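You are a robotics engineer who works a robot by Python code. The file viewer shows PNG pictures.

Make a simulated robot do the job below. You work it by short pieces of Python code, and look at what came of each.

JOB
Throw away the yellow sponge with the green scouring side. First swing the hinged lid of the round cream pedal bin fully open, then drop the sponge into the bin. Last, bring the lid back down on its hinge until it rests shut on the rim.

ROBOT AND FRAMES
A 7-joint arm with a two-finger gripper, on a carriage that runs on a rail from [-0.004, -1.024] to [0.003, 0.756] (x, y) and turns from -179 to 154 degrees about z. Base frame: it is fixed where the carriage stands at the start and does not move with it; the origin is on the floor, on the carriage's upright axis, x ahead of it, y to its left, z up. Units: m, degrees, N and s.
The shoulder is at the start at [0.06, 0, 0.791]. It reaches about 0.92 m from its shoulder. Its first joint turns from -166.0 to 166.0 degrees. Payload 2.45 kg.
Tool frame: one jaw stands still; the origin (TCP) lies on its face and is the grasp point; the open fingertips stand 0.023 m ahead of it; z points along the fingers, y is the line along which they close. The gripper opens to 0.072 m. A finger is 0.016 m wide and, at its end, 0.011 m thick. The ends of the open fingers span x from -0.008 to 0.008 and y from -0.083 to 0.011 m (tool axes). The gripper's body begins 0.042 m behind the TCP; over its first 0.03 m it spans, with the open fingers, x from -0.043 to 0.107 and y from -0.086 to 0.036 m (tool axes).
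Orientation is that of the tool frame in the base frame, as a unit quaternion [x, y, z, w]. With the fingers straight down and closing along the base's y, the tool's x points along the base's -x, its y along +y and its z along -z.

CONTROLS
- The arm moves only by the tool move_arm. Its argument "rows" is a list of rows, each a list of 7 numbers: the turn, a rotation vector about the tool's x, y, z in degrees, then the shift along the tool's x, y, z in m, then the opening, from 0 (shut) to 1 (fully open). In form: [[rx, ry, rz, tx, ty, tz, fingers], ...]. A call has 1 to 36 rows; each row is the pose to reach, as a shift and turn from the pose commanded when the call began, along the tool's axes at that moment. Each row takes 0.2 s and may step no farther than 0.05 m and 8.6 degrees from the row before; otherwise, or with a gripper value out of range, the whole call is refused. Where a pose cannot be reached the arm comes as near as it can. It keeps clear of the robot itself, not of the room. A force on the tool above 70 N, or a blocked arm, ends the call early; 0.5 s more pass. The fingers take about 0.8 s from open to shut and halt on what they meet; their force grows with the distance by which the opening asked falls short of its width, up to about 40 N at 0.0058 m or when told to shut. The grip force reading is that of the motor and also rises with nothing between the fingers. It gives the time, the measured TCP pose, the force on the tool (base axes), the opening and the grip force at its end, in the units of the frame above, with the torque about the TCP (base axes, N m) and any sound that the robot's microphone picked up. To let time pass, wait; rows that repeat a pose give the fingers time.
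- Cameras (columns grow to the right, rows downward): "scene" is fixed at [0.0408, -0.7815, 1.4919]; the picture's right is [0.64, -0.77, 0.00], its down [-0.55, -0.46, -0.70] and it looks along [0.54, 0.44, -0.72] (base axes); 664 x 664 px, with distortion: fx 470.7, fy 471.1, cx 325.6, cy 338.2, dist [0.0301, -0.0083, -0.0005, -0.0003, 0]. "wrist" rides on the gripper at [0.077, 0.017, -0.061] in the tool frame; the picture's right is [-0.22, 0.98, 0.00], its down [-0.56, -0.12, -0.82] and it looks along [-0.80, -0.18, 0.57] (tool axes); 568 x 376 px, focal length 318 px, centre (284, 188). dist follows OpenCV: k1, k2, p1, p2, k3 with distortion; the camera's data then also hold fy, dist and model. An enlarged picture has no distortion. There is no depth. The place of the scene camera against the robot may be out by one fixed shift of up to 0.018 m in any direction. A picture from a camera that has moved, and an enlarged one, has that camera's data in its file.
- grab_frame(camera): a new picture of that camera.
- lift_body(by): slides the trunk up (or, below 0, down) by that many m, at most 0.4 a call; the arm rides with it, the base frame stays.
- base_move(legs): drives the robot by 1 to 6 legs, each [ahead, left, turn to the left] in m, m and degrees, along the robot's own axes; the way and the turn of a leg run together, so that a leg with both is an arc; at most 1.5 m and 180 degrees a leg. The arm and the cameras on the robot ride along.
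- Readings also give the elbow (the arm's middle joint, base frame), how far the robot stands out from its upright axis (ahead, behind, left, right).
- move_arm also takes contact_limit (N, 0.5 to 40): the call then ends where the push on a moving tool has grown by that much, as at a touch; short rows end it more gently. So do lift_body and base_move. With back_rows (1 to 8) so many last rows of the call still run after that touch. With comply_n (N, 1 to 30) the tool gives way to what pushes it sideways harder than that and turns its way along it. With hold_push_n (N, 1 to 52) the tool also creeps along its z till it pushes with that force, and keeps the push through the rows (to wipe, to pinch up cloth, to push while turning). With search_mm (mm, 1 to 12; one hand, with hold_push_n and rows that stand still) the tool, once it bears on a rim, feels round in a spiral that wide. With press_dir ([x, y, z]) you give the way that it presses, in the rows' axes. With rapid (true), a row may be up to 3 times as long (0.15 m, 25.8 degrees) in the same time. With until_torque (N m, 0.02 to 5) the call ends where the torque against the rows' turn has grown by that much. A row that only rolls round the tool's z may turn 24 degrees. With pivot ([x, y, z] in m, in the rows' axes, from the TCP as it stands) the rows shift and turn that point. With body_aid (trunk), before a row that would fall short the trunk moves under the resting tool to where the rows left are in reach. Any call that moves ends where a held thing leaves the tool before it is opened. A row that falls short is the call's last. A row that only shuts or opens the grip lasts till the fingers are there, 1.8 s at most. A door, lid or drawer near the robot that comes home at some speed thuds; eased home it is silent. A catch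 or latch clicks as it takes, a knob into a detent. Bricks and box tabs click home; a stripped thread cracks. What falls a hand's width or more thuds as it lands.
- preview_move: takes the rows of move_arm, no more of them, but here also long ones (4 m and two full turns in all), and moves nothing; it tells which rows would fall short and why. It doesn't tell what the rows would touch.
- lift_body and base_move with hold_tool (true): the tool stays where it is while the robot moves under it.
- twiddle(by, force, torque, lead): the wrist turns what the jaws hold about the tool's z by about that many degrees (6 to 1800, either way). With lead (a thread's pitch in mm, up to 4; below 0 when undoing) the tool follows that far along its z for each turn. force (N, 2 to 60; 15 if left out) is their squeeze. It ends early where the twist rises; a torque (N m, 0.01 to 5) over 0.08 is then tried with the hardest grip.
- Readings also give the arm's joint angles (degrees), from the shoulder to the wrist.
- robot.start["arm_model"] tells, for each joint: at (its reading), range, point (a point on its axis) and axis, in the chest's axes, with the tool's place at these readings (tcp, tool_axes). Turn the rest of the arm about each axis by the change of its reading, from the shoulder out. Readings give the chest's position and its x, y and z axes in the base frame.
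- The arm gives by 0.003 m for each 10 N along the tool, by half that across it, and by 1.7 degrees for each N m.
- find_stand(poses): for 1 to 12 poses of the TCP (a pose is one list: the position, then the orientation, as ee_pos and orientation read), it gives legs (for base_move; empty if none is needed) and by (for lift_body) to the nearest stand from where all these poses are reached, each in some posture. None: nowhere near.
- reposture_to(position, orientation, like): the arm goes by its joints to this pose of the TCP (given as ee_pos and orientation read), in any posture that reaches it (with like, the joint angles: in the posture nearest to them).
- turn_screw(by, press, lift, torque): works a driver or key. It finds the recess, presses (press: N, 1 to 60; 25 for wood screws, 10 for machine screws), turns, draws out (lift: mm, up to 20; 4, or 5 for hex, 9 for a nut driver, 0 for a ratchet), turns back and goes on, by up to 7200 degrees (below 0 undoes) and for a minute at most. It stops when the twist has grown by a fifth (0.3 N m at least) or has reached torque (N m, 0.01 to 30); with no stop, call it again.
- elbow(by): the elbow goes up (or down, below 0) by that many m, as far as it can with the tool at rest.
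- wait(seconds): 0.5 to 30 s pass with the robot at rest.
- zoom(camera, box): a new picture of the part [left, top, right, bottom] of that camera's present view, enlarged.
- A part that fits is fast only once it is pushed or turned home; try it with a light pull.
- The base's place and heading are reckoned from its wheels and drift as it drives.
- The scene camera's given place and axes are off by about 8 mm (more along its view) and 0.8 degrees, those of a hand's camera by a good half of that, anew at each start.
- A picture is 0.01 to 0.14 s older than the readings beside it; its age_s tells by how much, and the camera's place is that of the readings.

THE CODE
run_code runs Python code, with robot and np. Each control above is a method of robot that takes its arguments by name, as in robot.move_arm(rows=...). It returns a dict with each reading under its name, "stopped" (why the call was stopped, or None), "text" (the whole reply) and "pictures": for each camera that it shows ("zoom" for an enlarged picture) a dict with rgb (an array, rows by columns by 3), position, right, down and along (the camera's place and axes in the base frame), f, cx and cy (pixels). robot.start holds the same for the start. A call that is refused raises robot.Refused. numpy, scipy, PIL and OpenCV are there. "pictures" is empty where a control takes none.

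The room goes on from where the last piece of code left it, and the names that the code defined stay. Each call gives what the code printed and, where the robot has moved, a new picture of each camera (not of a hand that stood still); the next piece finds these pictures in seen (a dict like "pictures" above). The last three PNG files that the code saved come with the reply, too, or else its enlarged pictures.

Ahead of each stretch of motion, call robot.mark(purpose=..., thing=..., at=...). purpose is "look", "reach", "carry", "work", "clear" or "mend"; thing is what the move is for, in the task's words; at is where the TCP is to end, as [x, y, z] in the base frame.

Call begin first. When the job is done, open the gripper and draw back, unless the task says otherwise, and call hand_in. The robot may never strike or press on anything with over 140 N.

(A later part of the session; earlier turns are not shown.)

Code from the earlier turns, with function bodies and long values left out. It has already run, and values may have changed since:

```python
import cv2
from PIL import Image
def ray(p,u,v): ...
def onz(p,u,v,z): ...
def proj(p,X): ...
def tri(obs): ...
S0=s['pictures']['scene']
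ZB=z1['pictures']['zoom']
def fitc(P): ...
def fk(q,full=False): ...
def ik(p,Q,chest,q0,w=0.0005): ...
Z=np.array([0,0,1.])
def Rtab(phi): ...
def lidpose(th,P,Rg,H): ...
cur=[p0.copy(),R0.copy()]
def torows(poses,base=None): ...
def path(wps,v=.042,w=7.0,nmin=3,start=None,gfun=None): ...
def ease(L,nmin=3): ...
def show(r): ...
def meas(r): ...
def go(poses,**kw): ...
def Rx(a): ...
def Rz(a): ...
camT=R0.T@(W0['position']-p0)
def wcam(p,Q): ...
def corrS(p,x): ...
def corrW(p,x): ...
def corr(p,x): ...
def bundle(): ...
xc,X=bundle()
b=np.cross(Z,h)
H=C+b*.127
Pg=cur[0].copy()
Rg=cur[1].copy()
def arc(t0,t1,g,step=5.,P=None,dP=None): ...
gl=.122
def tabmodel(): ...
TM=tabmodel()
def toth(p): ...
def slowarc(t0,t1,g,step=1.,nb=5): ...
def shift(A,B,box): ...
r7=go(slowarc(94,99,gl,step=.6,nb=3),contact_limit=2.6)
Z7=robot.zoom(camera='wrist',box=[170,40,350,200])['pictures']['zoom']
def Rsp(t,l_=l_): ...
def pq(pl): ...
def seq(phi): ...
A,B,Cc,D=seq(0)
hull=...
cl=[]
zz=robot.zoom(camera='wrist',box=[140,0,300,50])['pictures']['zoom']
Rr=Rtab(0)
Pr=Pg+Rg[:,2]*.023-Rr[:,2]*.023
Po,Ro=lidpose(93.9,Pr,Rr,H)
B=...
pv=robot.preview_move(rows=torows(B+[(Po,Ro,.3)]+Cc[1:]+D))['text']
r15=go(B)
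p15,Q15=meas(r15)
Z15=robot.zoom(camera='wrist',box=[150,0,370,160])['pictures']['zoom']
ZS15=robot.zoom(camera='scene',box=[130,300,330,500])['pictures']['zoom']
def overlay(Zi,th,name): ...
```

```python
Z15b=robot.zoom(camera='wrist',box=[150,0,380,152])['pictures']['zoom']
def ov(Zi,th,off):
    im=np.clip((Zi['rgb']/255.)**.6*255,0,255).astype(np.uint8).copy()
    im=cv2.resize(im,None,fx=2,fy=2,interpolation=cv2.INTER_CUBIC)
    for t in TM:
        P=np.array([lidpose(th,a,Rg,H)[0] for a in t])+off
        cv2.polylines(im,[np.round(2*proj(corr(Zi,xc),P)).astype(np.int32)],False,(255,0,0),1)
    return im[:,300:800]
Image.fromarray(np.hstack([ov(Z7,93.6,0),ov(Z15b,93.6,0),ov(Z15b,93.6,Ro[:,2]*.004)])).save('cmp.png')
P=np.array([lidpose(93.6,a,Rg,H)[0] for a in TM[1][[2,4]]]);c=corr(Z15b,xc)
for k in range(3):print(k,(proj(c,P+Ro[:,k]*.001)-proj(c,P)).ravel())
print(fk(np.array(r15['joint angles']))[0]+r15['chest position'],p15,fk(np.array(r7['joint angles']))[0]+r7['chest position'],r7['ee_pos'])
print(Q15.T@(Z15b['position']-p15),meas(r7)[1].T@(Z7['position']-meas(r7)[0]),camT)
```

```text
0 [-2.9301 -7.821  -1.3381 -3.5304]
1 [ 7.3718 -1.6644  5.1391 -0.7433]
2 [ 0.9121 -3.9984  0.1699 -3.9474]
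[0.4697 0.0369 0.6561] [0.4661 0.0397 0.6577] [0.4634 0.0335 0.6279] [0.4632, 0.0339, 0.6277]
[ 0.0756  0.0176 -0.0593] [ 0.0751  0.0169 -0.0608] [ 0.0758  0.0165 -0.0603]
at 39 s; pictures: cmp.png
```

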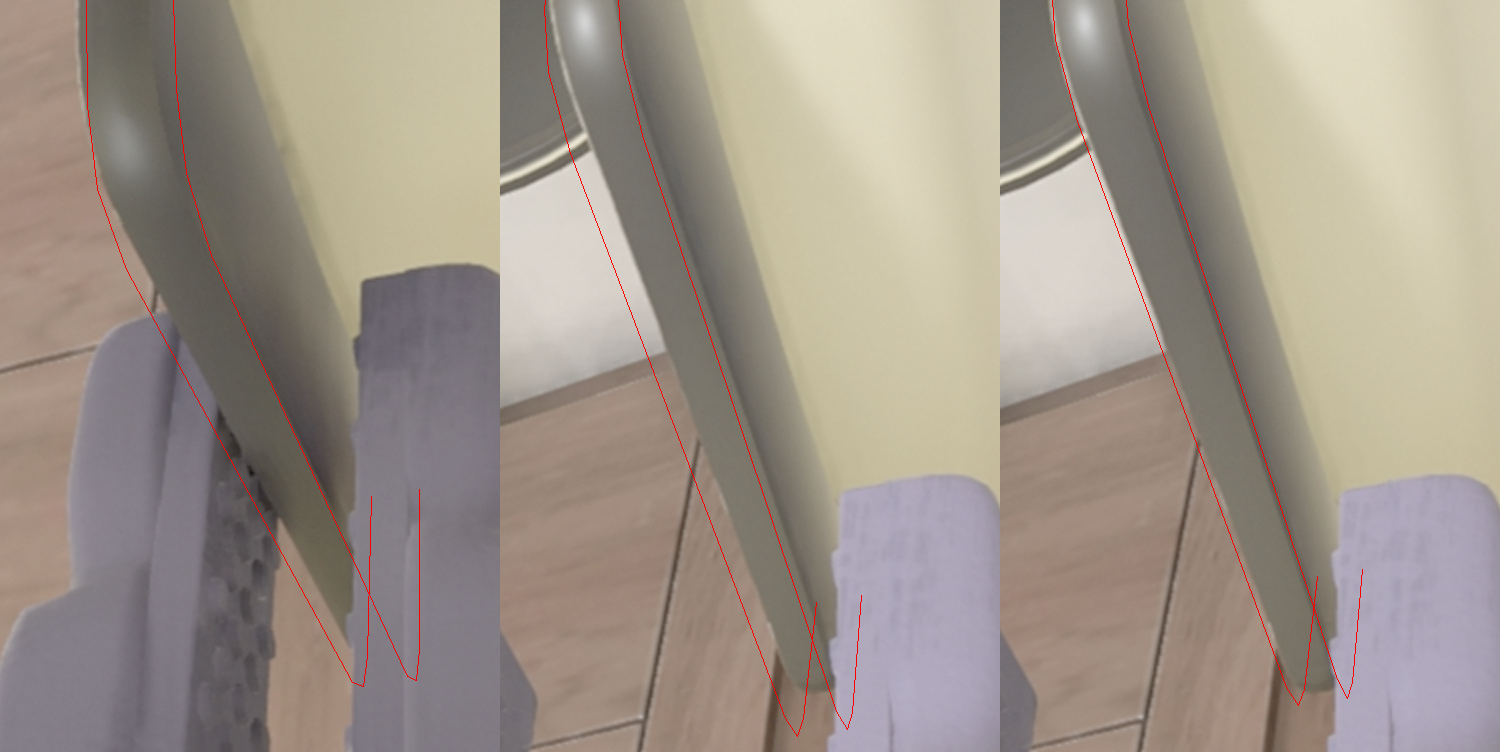

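```python
Pq=Po+Ro[:,2]*.0045+Ro[:,1]*.0005
poses=path([(Pq,Ro,.28)],v=.014)+[(Pq,Ro,gl)]
r16=go(poses);p16,Q16=meas(r16)
Z16=robot.zoom(camera='wrist',box=[150,20,400,220])['pictures']['zoom']
ZS16=robot.zoom(camera='scene',box=[140,290,250,400])['pictures']['zoom']
```

```text
{'stopped': None, 'clock': 41.1, 'ee_pos': [0.4674, 0.0322, 0.6232], 'orientation': [0.096, 0.995, -0.034, -0.003], 'ft_force': [-0.3, -0.4, 0.1], 'ft_torque': [-0.02, -0.03, -0.01], 'gripper_width': 0.0092, 'finger_force': 0.1, 'joint angles': [-68.6, 76.0, -49.0, 43.5, 19.0, 92.7, 20.2], 'elbow': [0.2299, -0.168, 0.8652], 'chest position': [-0.001, -0.5308, 0.7909], 'robot x, y, heading': [-0.0004, -0.5299, 0.3]}
  extra {"joints allow a turn about the tool's z of": [170.0, -210.0]}
  off aim mm [ 0.1531 -0.7043 -0.8826] deg [-0.017  -0.0292  0.1791]
at 41 s; pictures: scene, wrist, 102_zoom.png, 103_zoom.png
```

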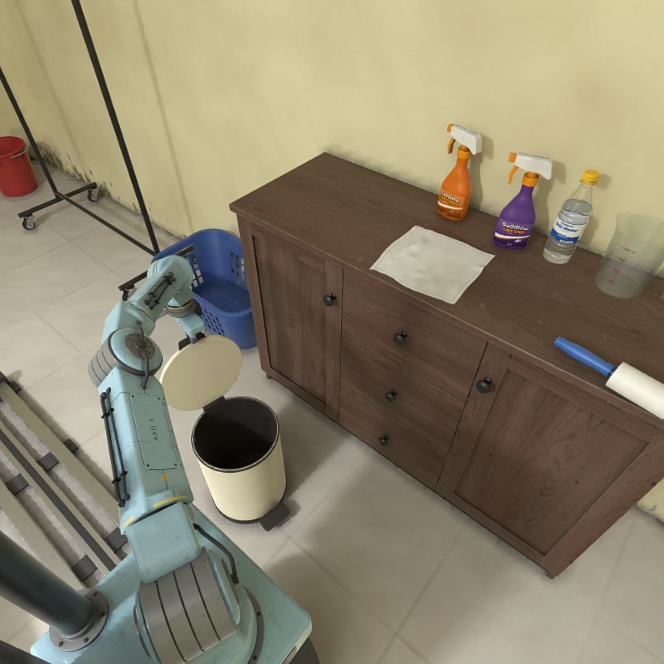

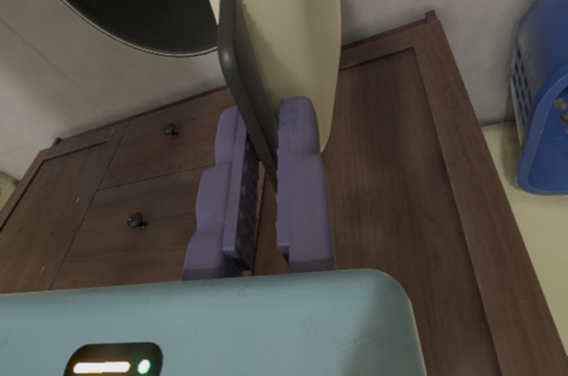

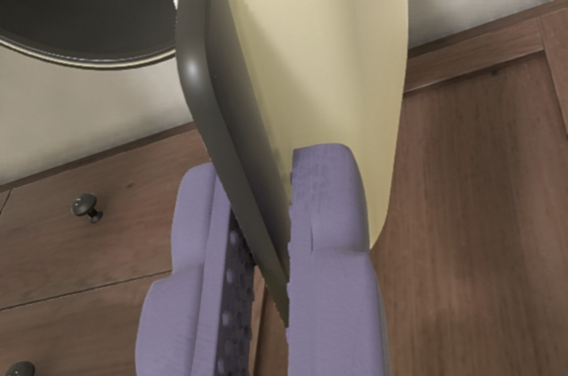

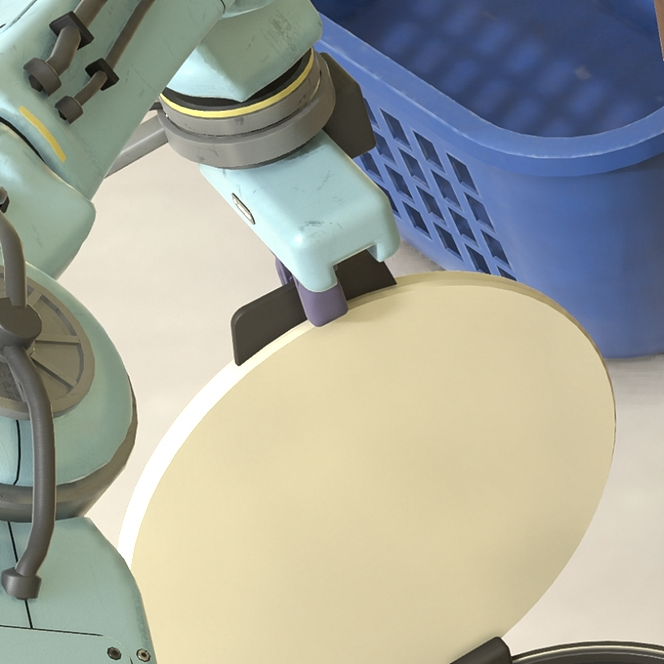

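```python
def closepose(th):
    p,Q=lidpose(th,Pr,Rr,H);return p+Q[:,2]*np.interp(th,[0,60,94],[0,.0015,.0045]),Q
e=ease((93.9-4)/4.5)
poses=[(*closepose(93.9+(4-93.9)*k),gl) for k in e]
pv=robot.preview_move(rows=torows(poses+[(*closepose(0),gl)]+D))['text'];print(len(poses),pv);assert pv.startswith('every')
robot.mark(purpose='work',thing='lid of the pedal bin',at=[float(x) for x in Pr])
r17=go(poses);p17,Q17=meas(r17)
Z17=robot.zoom(camera='wrist',box=[150,20,400,220])['pictures']['zoom']
ZS17=robot.zoom(camera='scene',box=[170,380,320,540])['pictures']['zoom']
```

```text
22 every row is in reach
{'stopped': None, 'clock': 46.5, 'ee_pos': [0.4072, -0.2682, 0.375], 'orientation': [0.072, 0.728, 0.679, 0.064], 'ft_force': [1.3, -0.9, -0.3], 'ft_torque': [0.01, -0.04, -0.02], 'gripper_width': 0.0097, 'finger_force': 1.7, 'joint angles': [-16.4, 96.6, -1.4, 103.2, 77.2, 118.7, -146.7], 'elbow': [0.4428, -0.4181, 0.7091], 'chest position': [-0.0019, -0.5298, 0.7904], 'robot x, y, heading': [-0.0004, -0.5299, 0.3]}
  extra {"joints allow a turn about the tool's z of": [330.0, -30.0]}
  off aim mm [-0.4108  0.0802 -1.8619] deg [0.0364 0.2609 0.1487]
at 47 s; pictures: scene, wrist, 107_zoom.png, 108_zoom.png
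```

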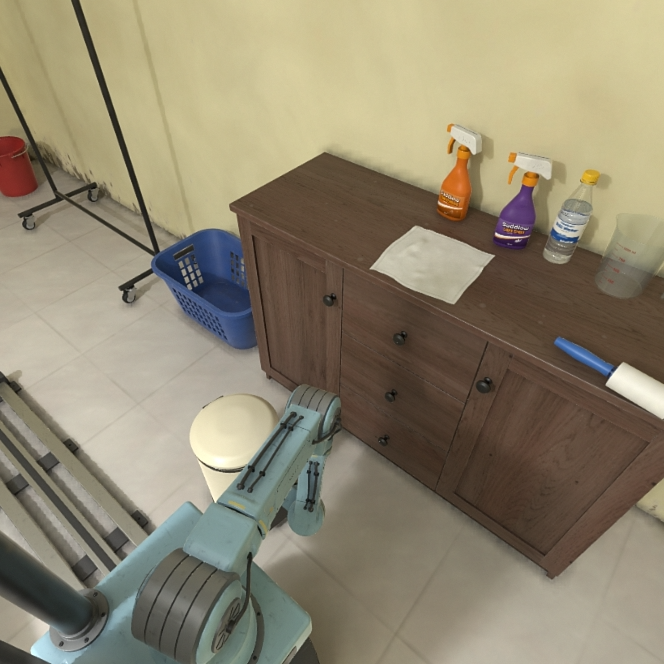

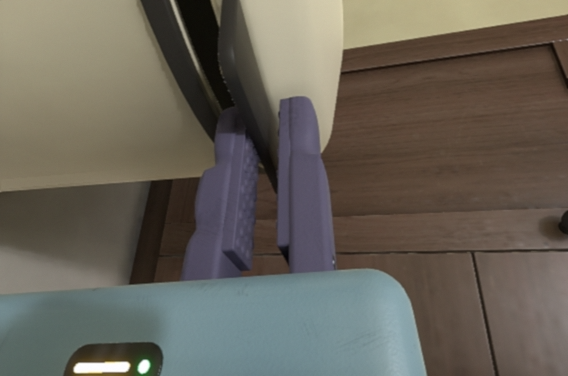

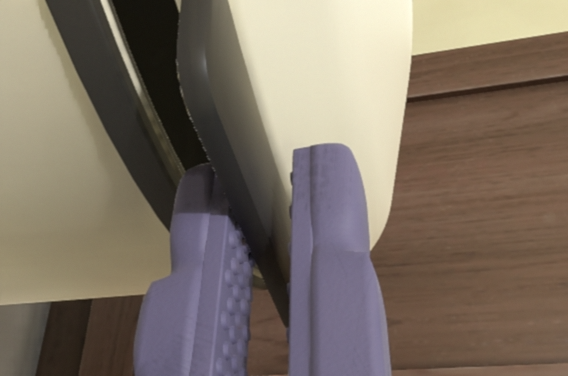

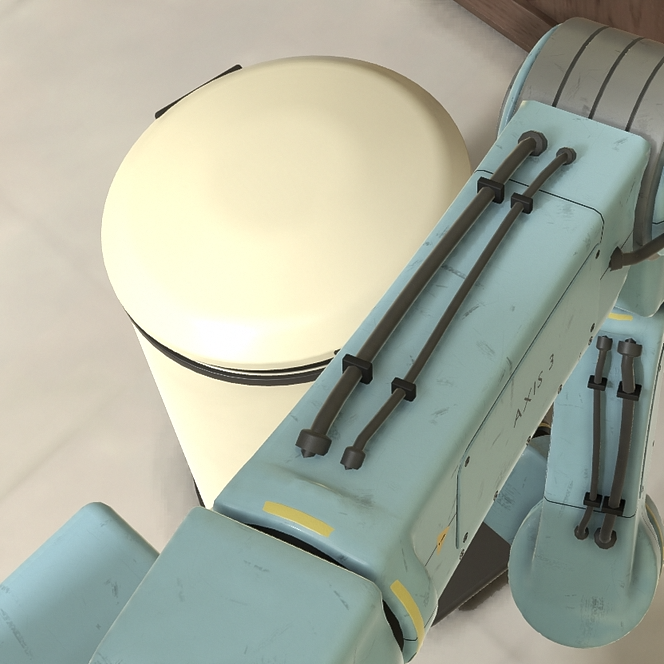

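```python
Pe=Pr-b*.001
r18=go(path([(Pe,Rr,gl)],v=.005),contact_limit=5)
Z18=robot.zoom(camera='wrist',box=[150,0,400,200])['pictures']['zoom']
ZS18=robot.zoom(camera='scene',box=[170,380,320,540])['pictures']['zoom']
```

```text
{'stopped': None, 'clock': 48.0, 'ee_pos': [0.4088, -0.2708, 0.3583], 'orientation': [0.068, 0.705, 0.702, 0.069], 'ft_force': [0.7, 0.3, -0.2], 'ft_torque': [-0.01, 0.0, 0.01], 'gripper_width': 0.0093, 'finger_force': 0.0, 'joint angles': [-13.9, 100.7, 0.4, 97.9, 73.1, 120.1, -148.1], 'elbow': [0.4374, -0.4329, 0.6791], 'chest position': [-0.002, -0.5298, 0.7904], 'robot x, y, heading': [-0.0005, -0.5299, 0.3]}
  extra {"joints allow a turn about the tool's z of": [330.0, -30.0], 'heard': 'thud'}
  off aim mm [ 1.6482 -0.202   1.    ] deg [-0.2499 -0.0569  0.0772]
at 48 s; pictures: scene, wrist, 111_zoom.png, 112_zoom.png
```

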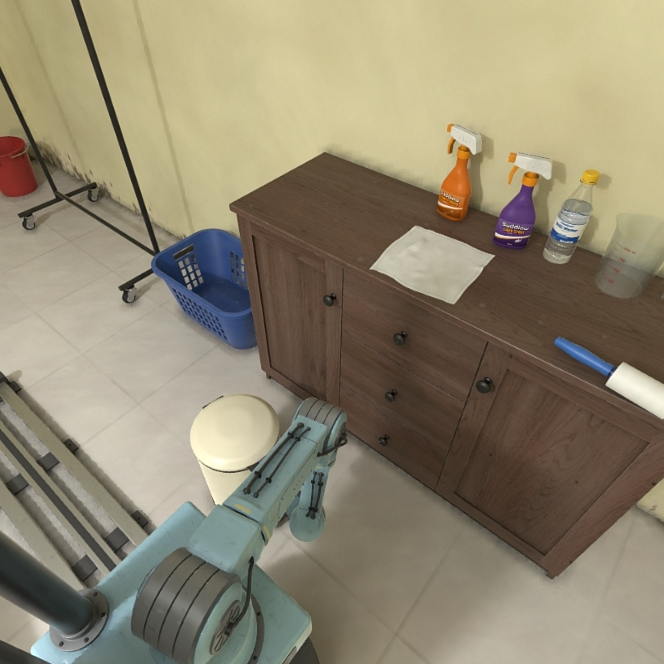

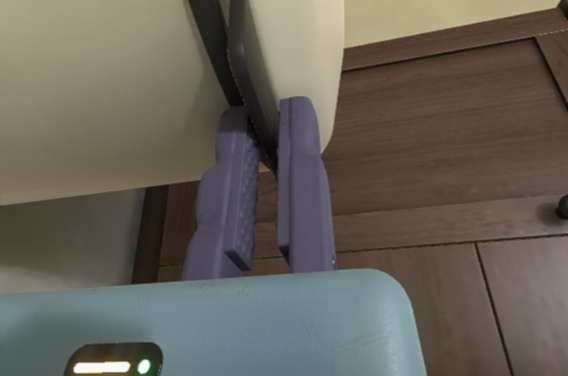

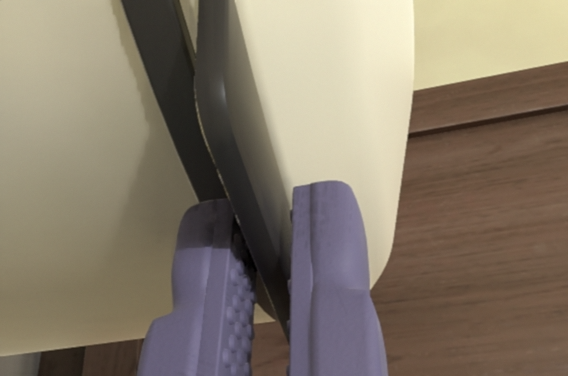

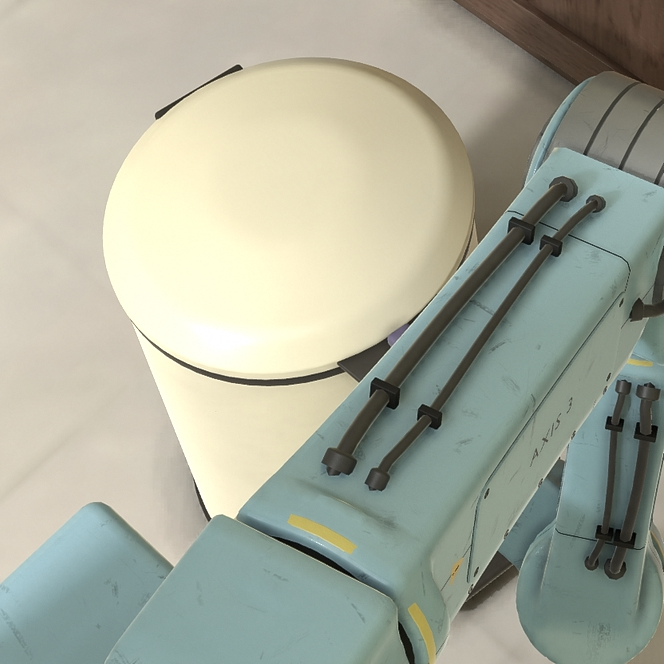

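```python
pa,Ra=cur[0].copy(),cur[1].copy()
Pf=pa-b*.095+Z*.10
poses=[(pa,Ra,.3)]+path([(pa-b*.04+Z*.002,Ra,.7),(Pf,lidpose(20,Pr,Rr,H)[1],1.)],v=.03,start=(pa,Ra,.3))
pv=robot.preview_move(rows=torows(poses))['text'];print(len(poses),pv);assert pv.startswith('every')
robot.mark(purpose='clear',thing='lid of the pedal bin',at=[float(x) for x in Pf])
r19=go(poses)
ZS19=robot.zoom(camera='scene',box=[170,380,320,540])['pictures']['zoom']
S19=robot.grab_frame(camera='scene')['pictures']['scene']
def edges(p):return cv2.Canny(cv2.GaussianBlur(cv2.cvtColor(p['rgb'],cv2.COLOR_RGB2GRAY),(3,3),0),30,70)>0
im=ZS19['rgb'].copy();im[edges(ZB)]=(255,0,0);Image.fromarray(im).save('lid_vs_start.png')
Image.fromarray(np.hstack([S0['rgb'][100:440,330:],S19['rgb'][100:440,330:]])).save('top.png')
```

```text
9 every row is in reach
{'stopped': None, 'clock': 50.4, 'ee_pos': [0.3878, -0.3648, 0.4581], 'orientation': [0.081, 0.813, 0.574, 0.058], 'ft_force': [1.2, 0.1, 1.1], 'ft_torque': [-0.01, 0.01, -0.01], 'gripper_width': 0.0704, 'finger_force': 0.0, 'joint angles': [-14.6, 81.9, -13.9, 126.5, 75.0, 115.8, -148.8], 'elbow': [0.4535, -0.436, 0.8137], 'chest position': [-0.0032, -0.5311, 0.7925], 'robot x, y, heading': [-0.0004, -0.5299, 0.3]}
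  extra {"joints allow a turn about the tool's z of": [340.0, -20.0]}
  off aim mm [-2.5477 -0.8093 -0.2   ] deg [ 0.4302 -0.1632 -0.2324]
at 50 s; pictures: scene, wrist, lid_vs_start.png, top.png
```

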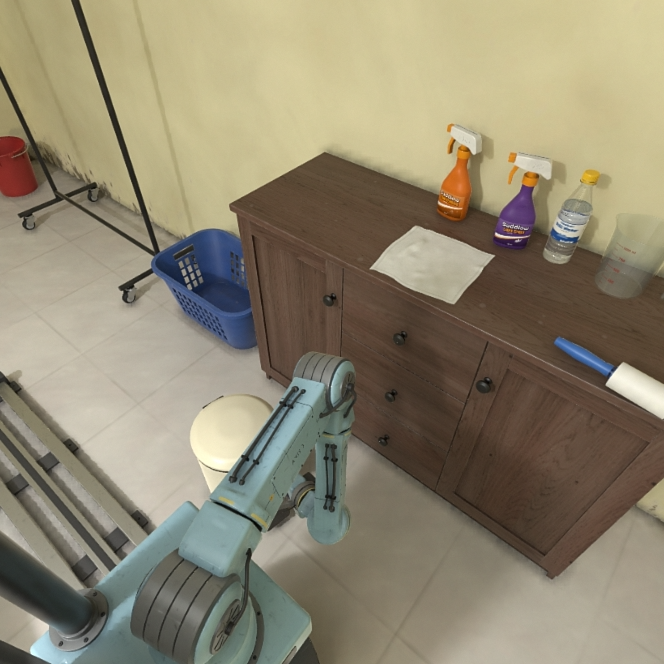

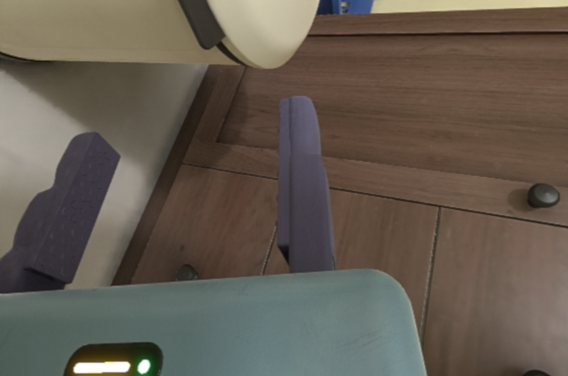

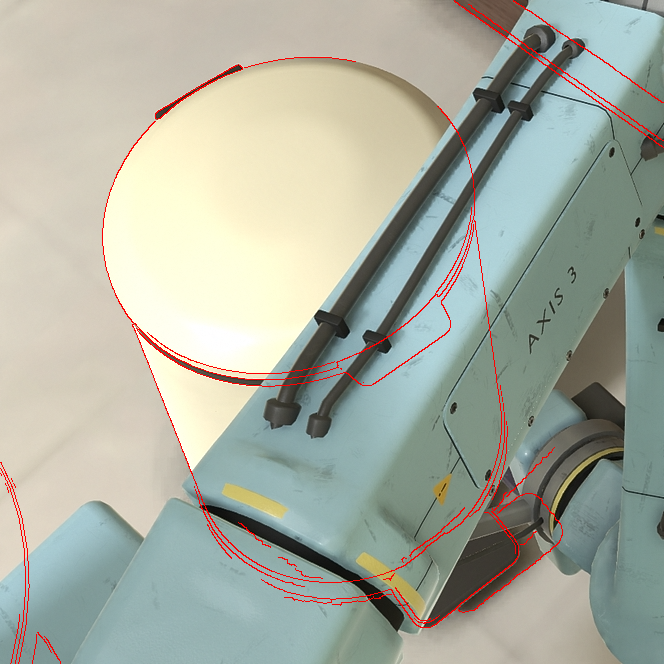

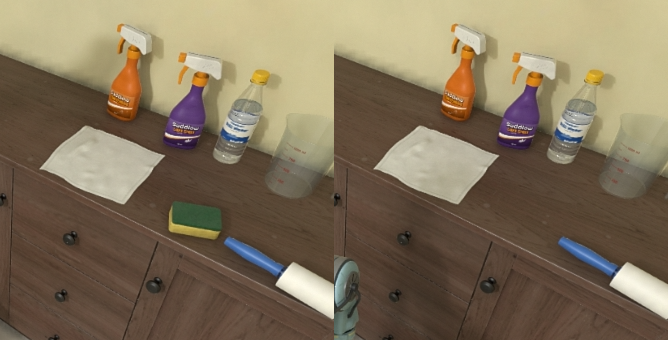

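Request:
hand_in()

```text
Handed in.
```

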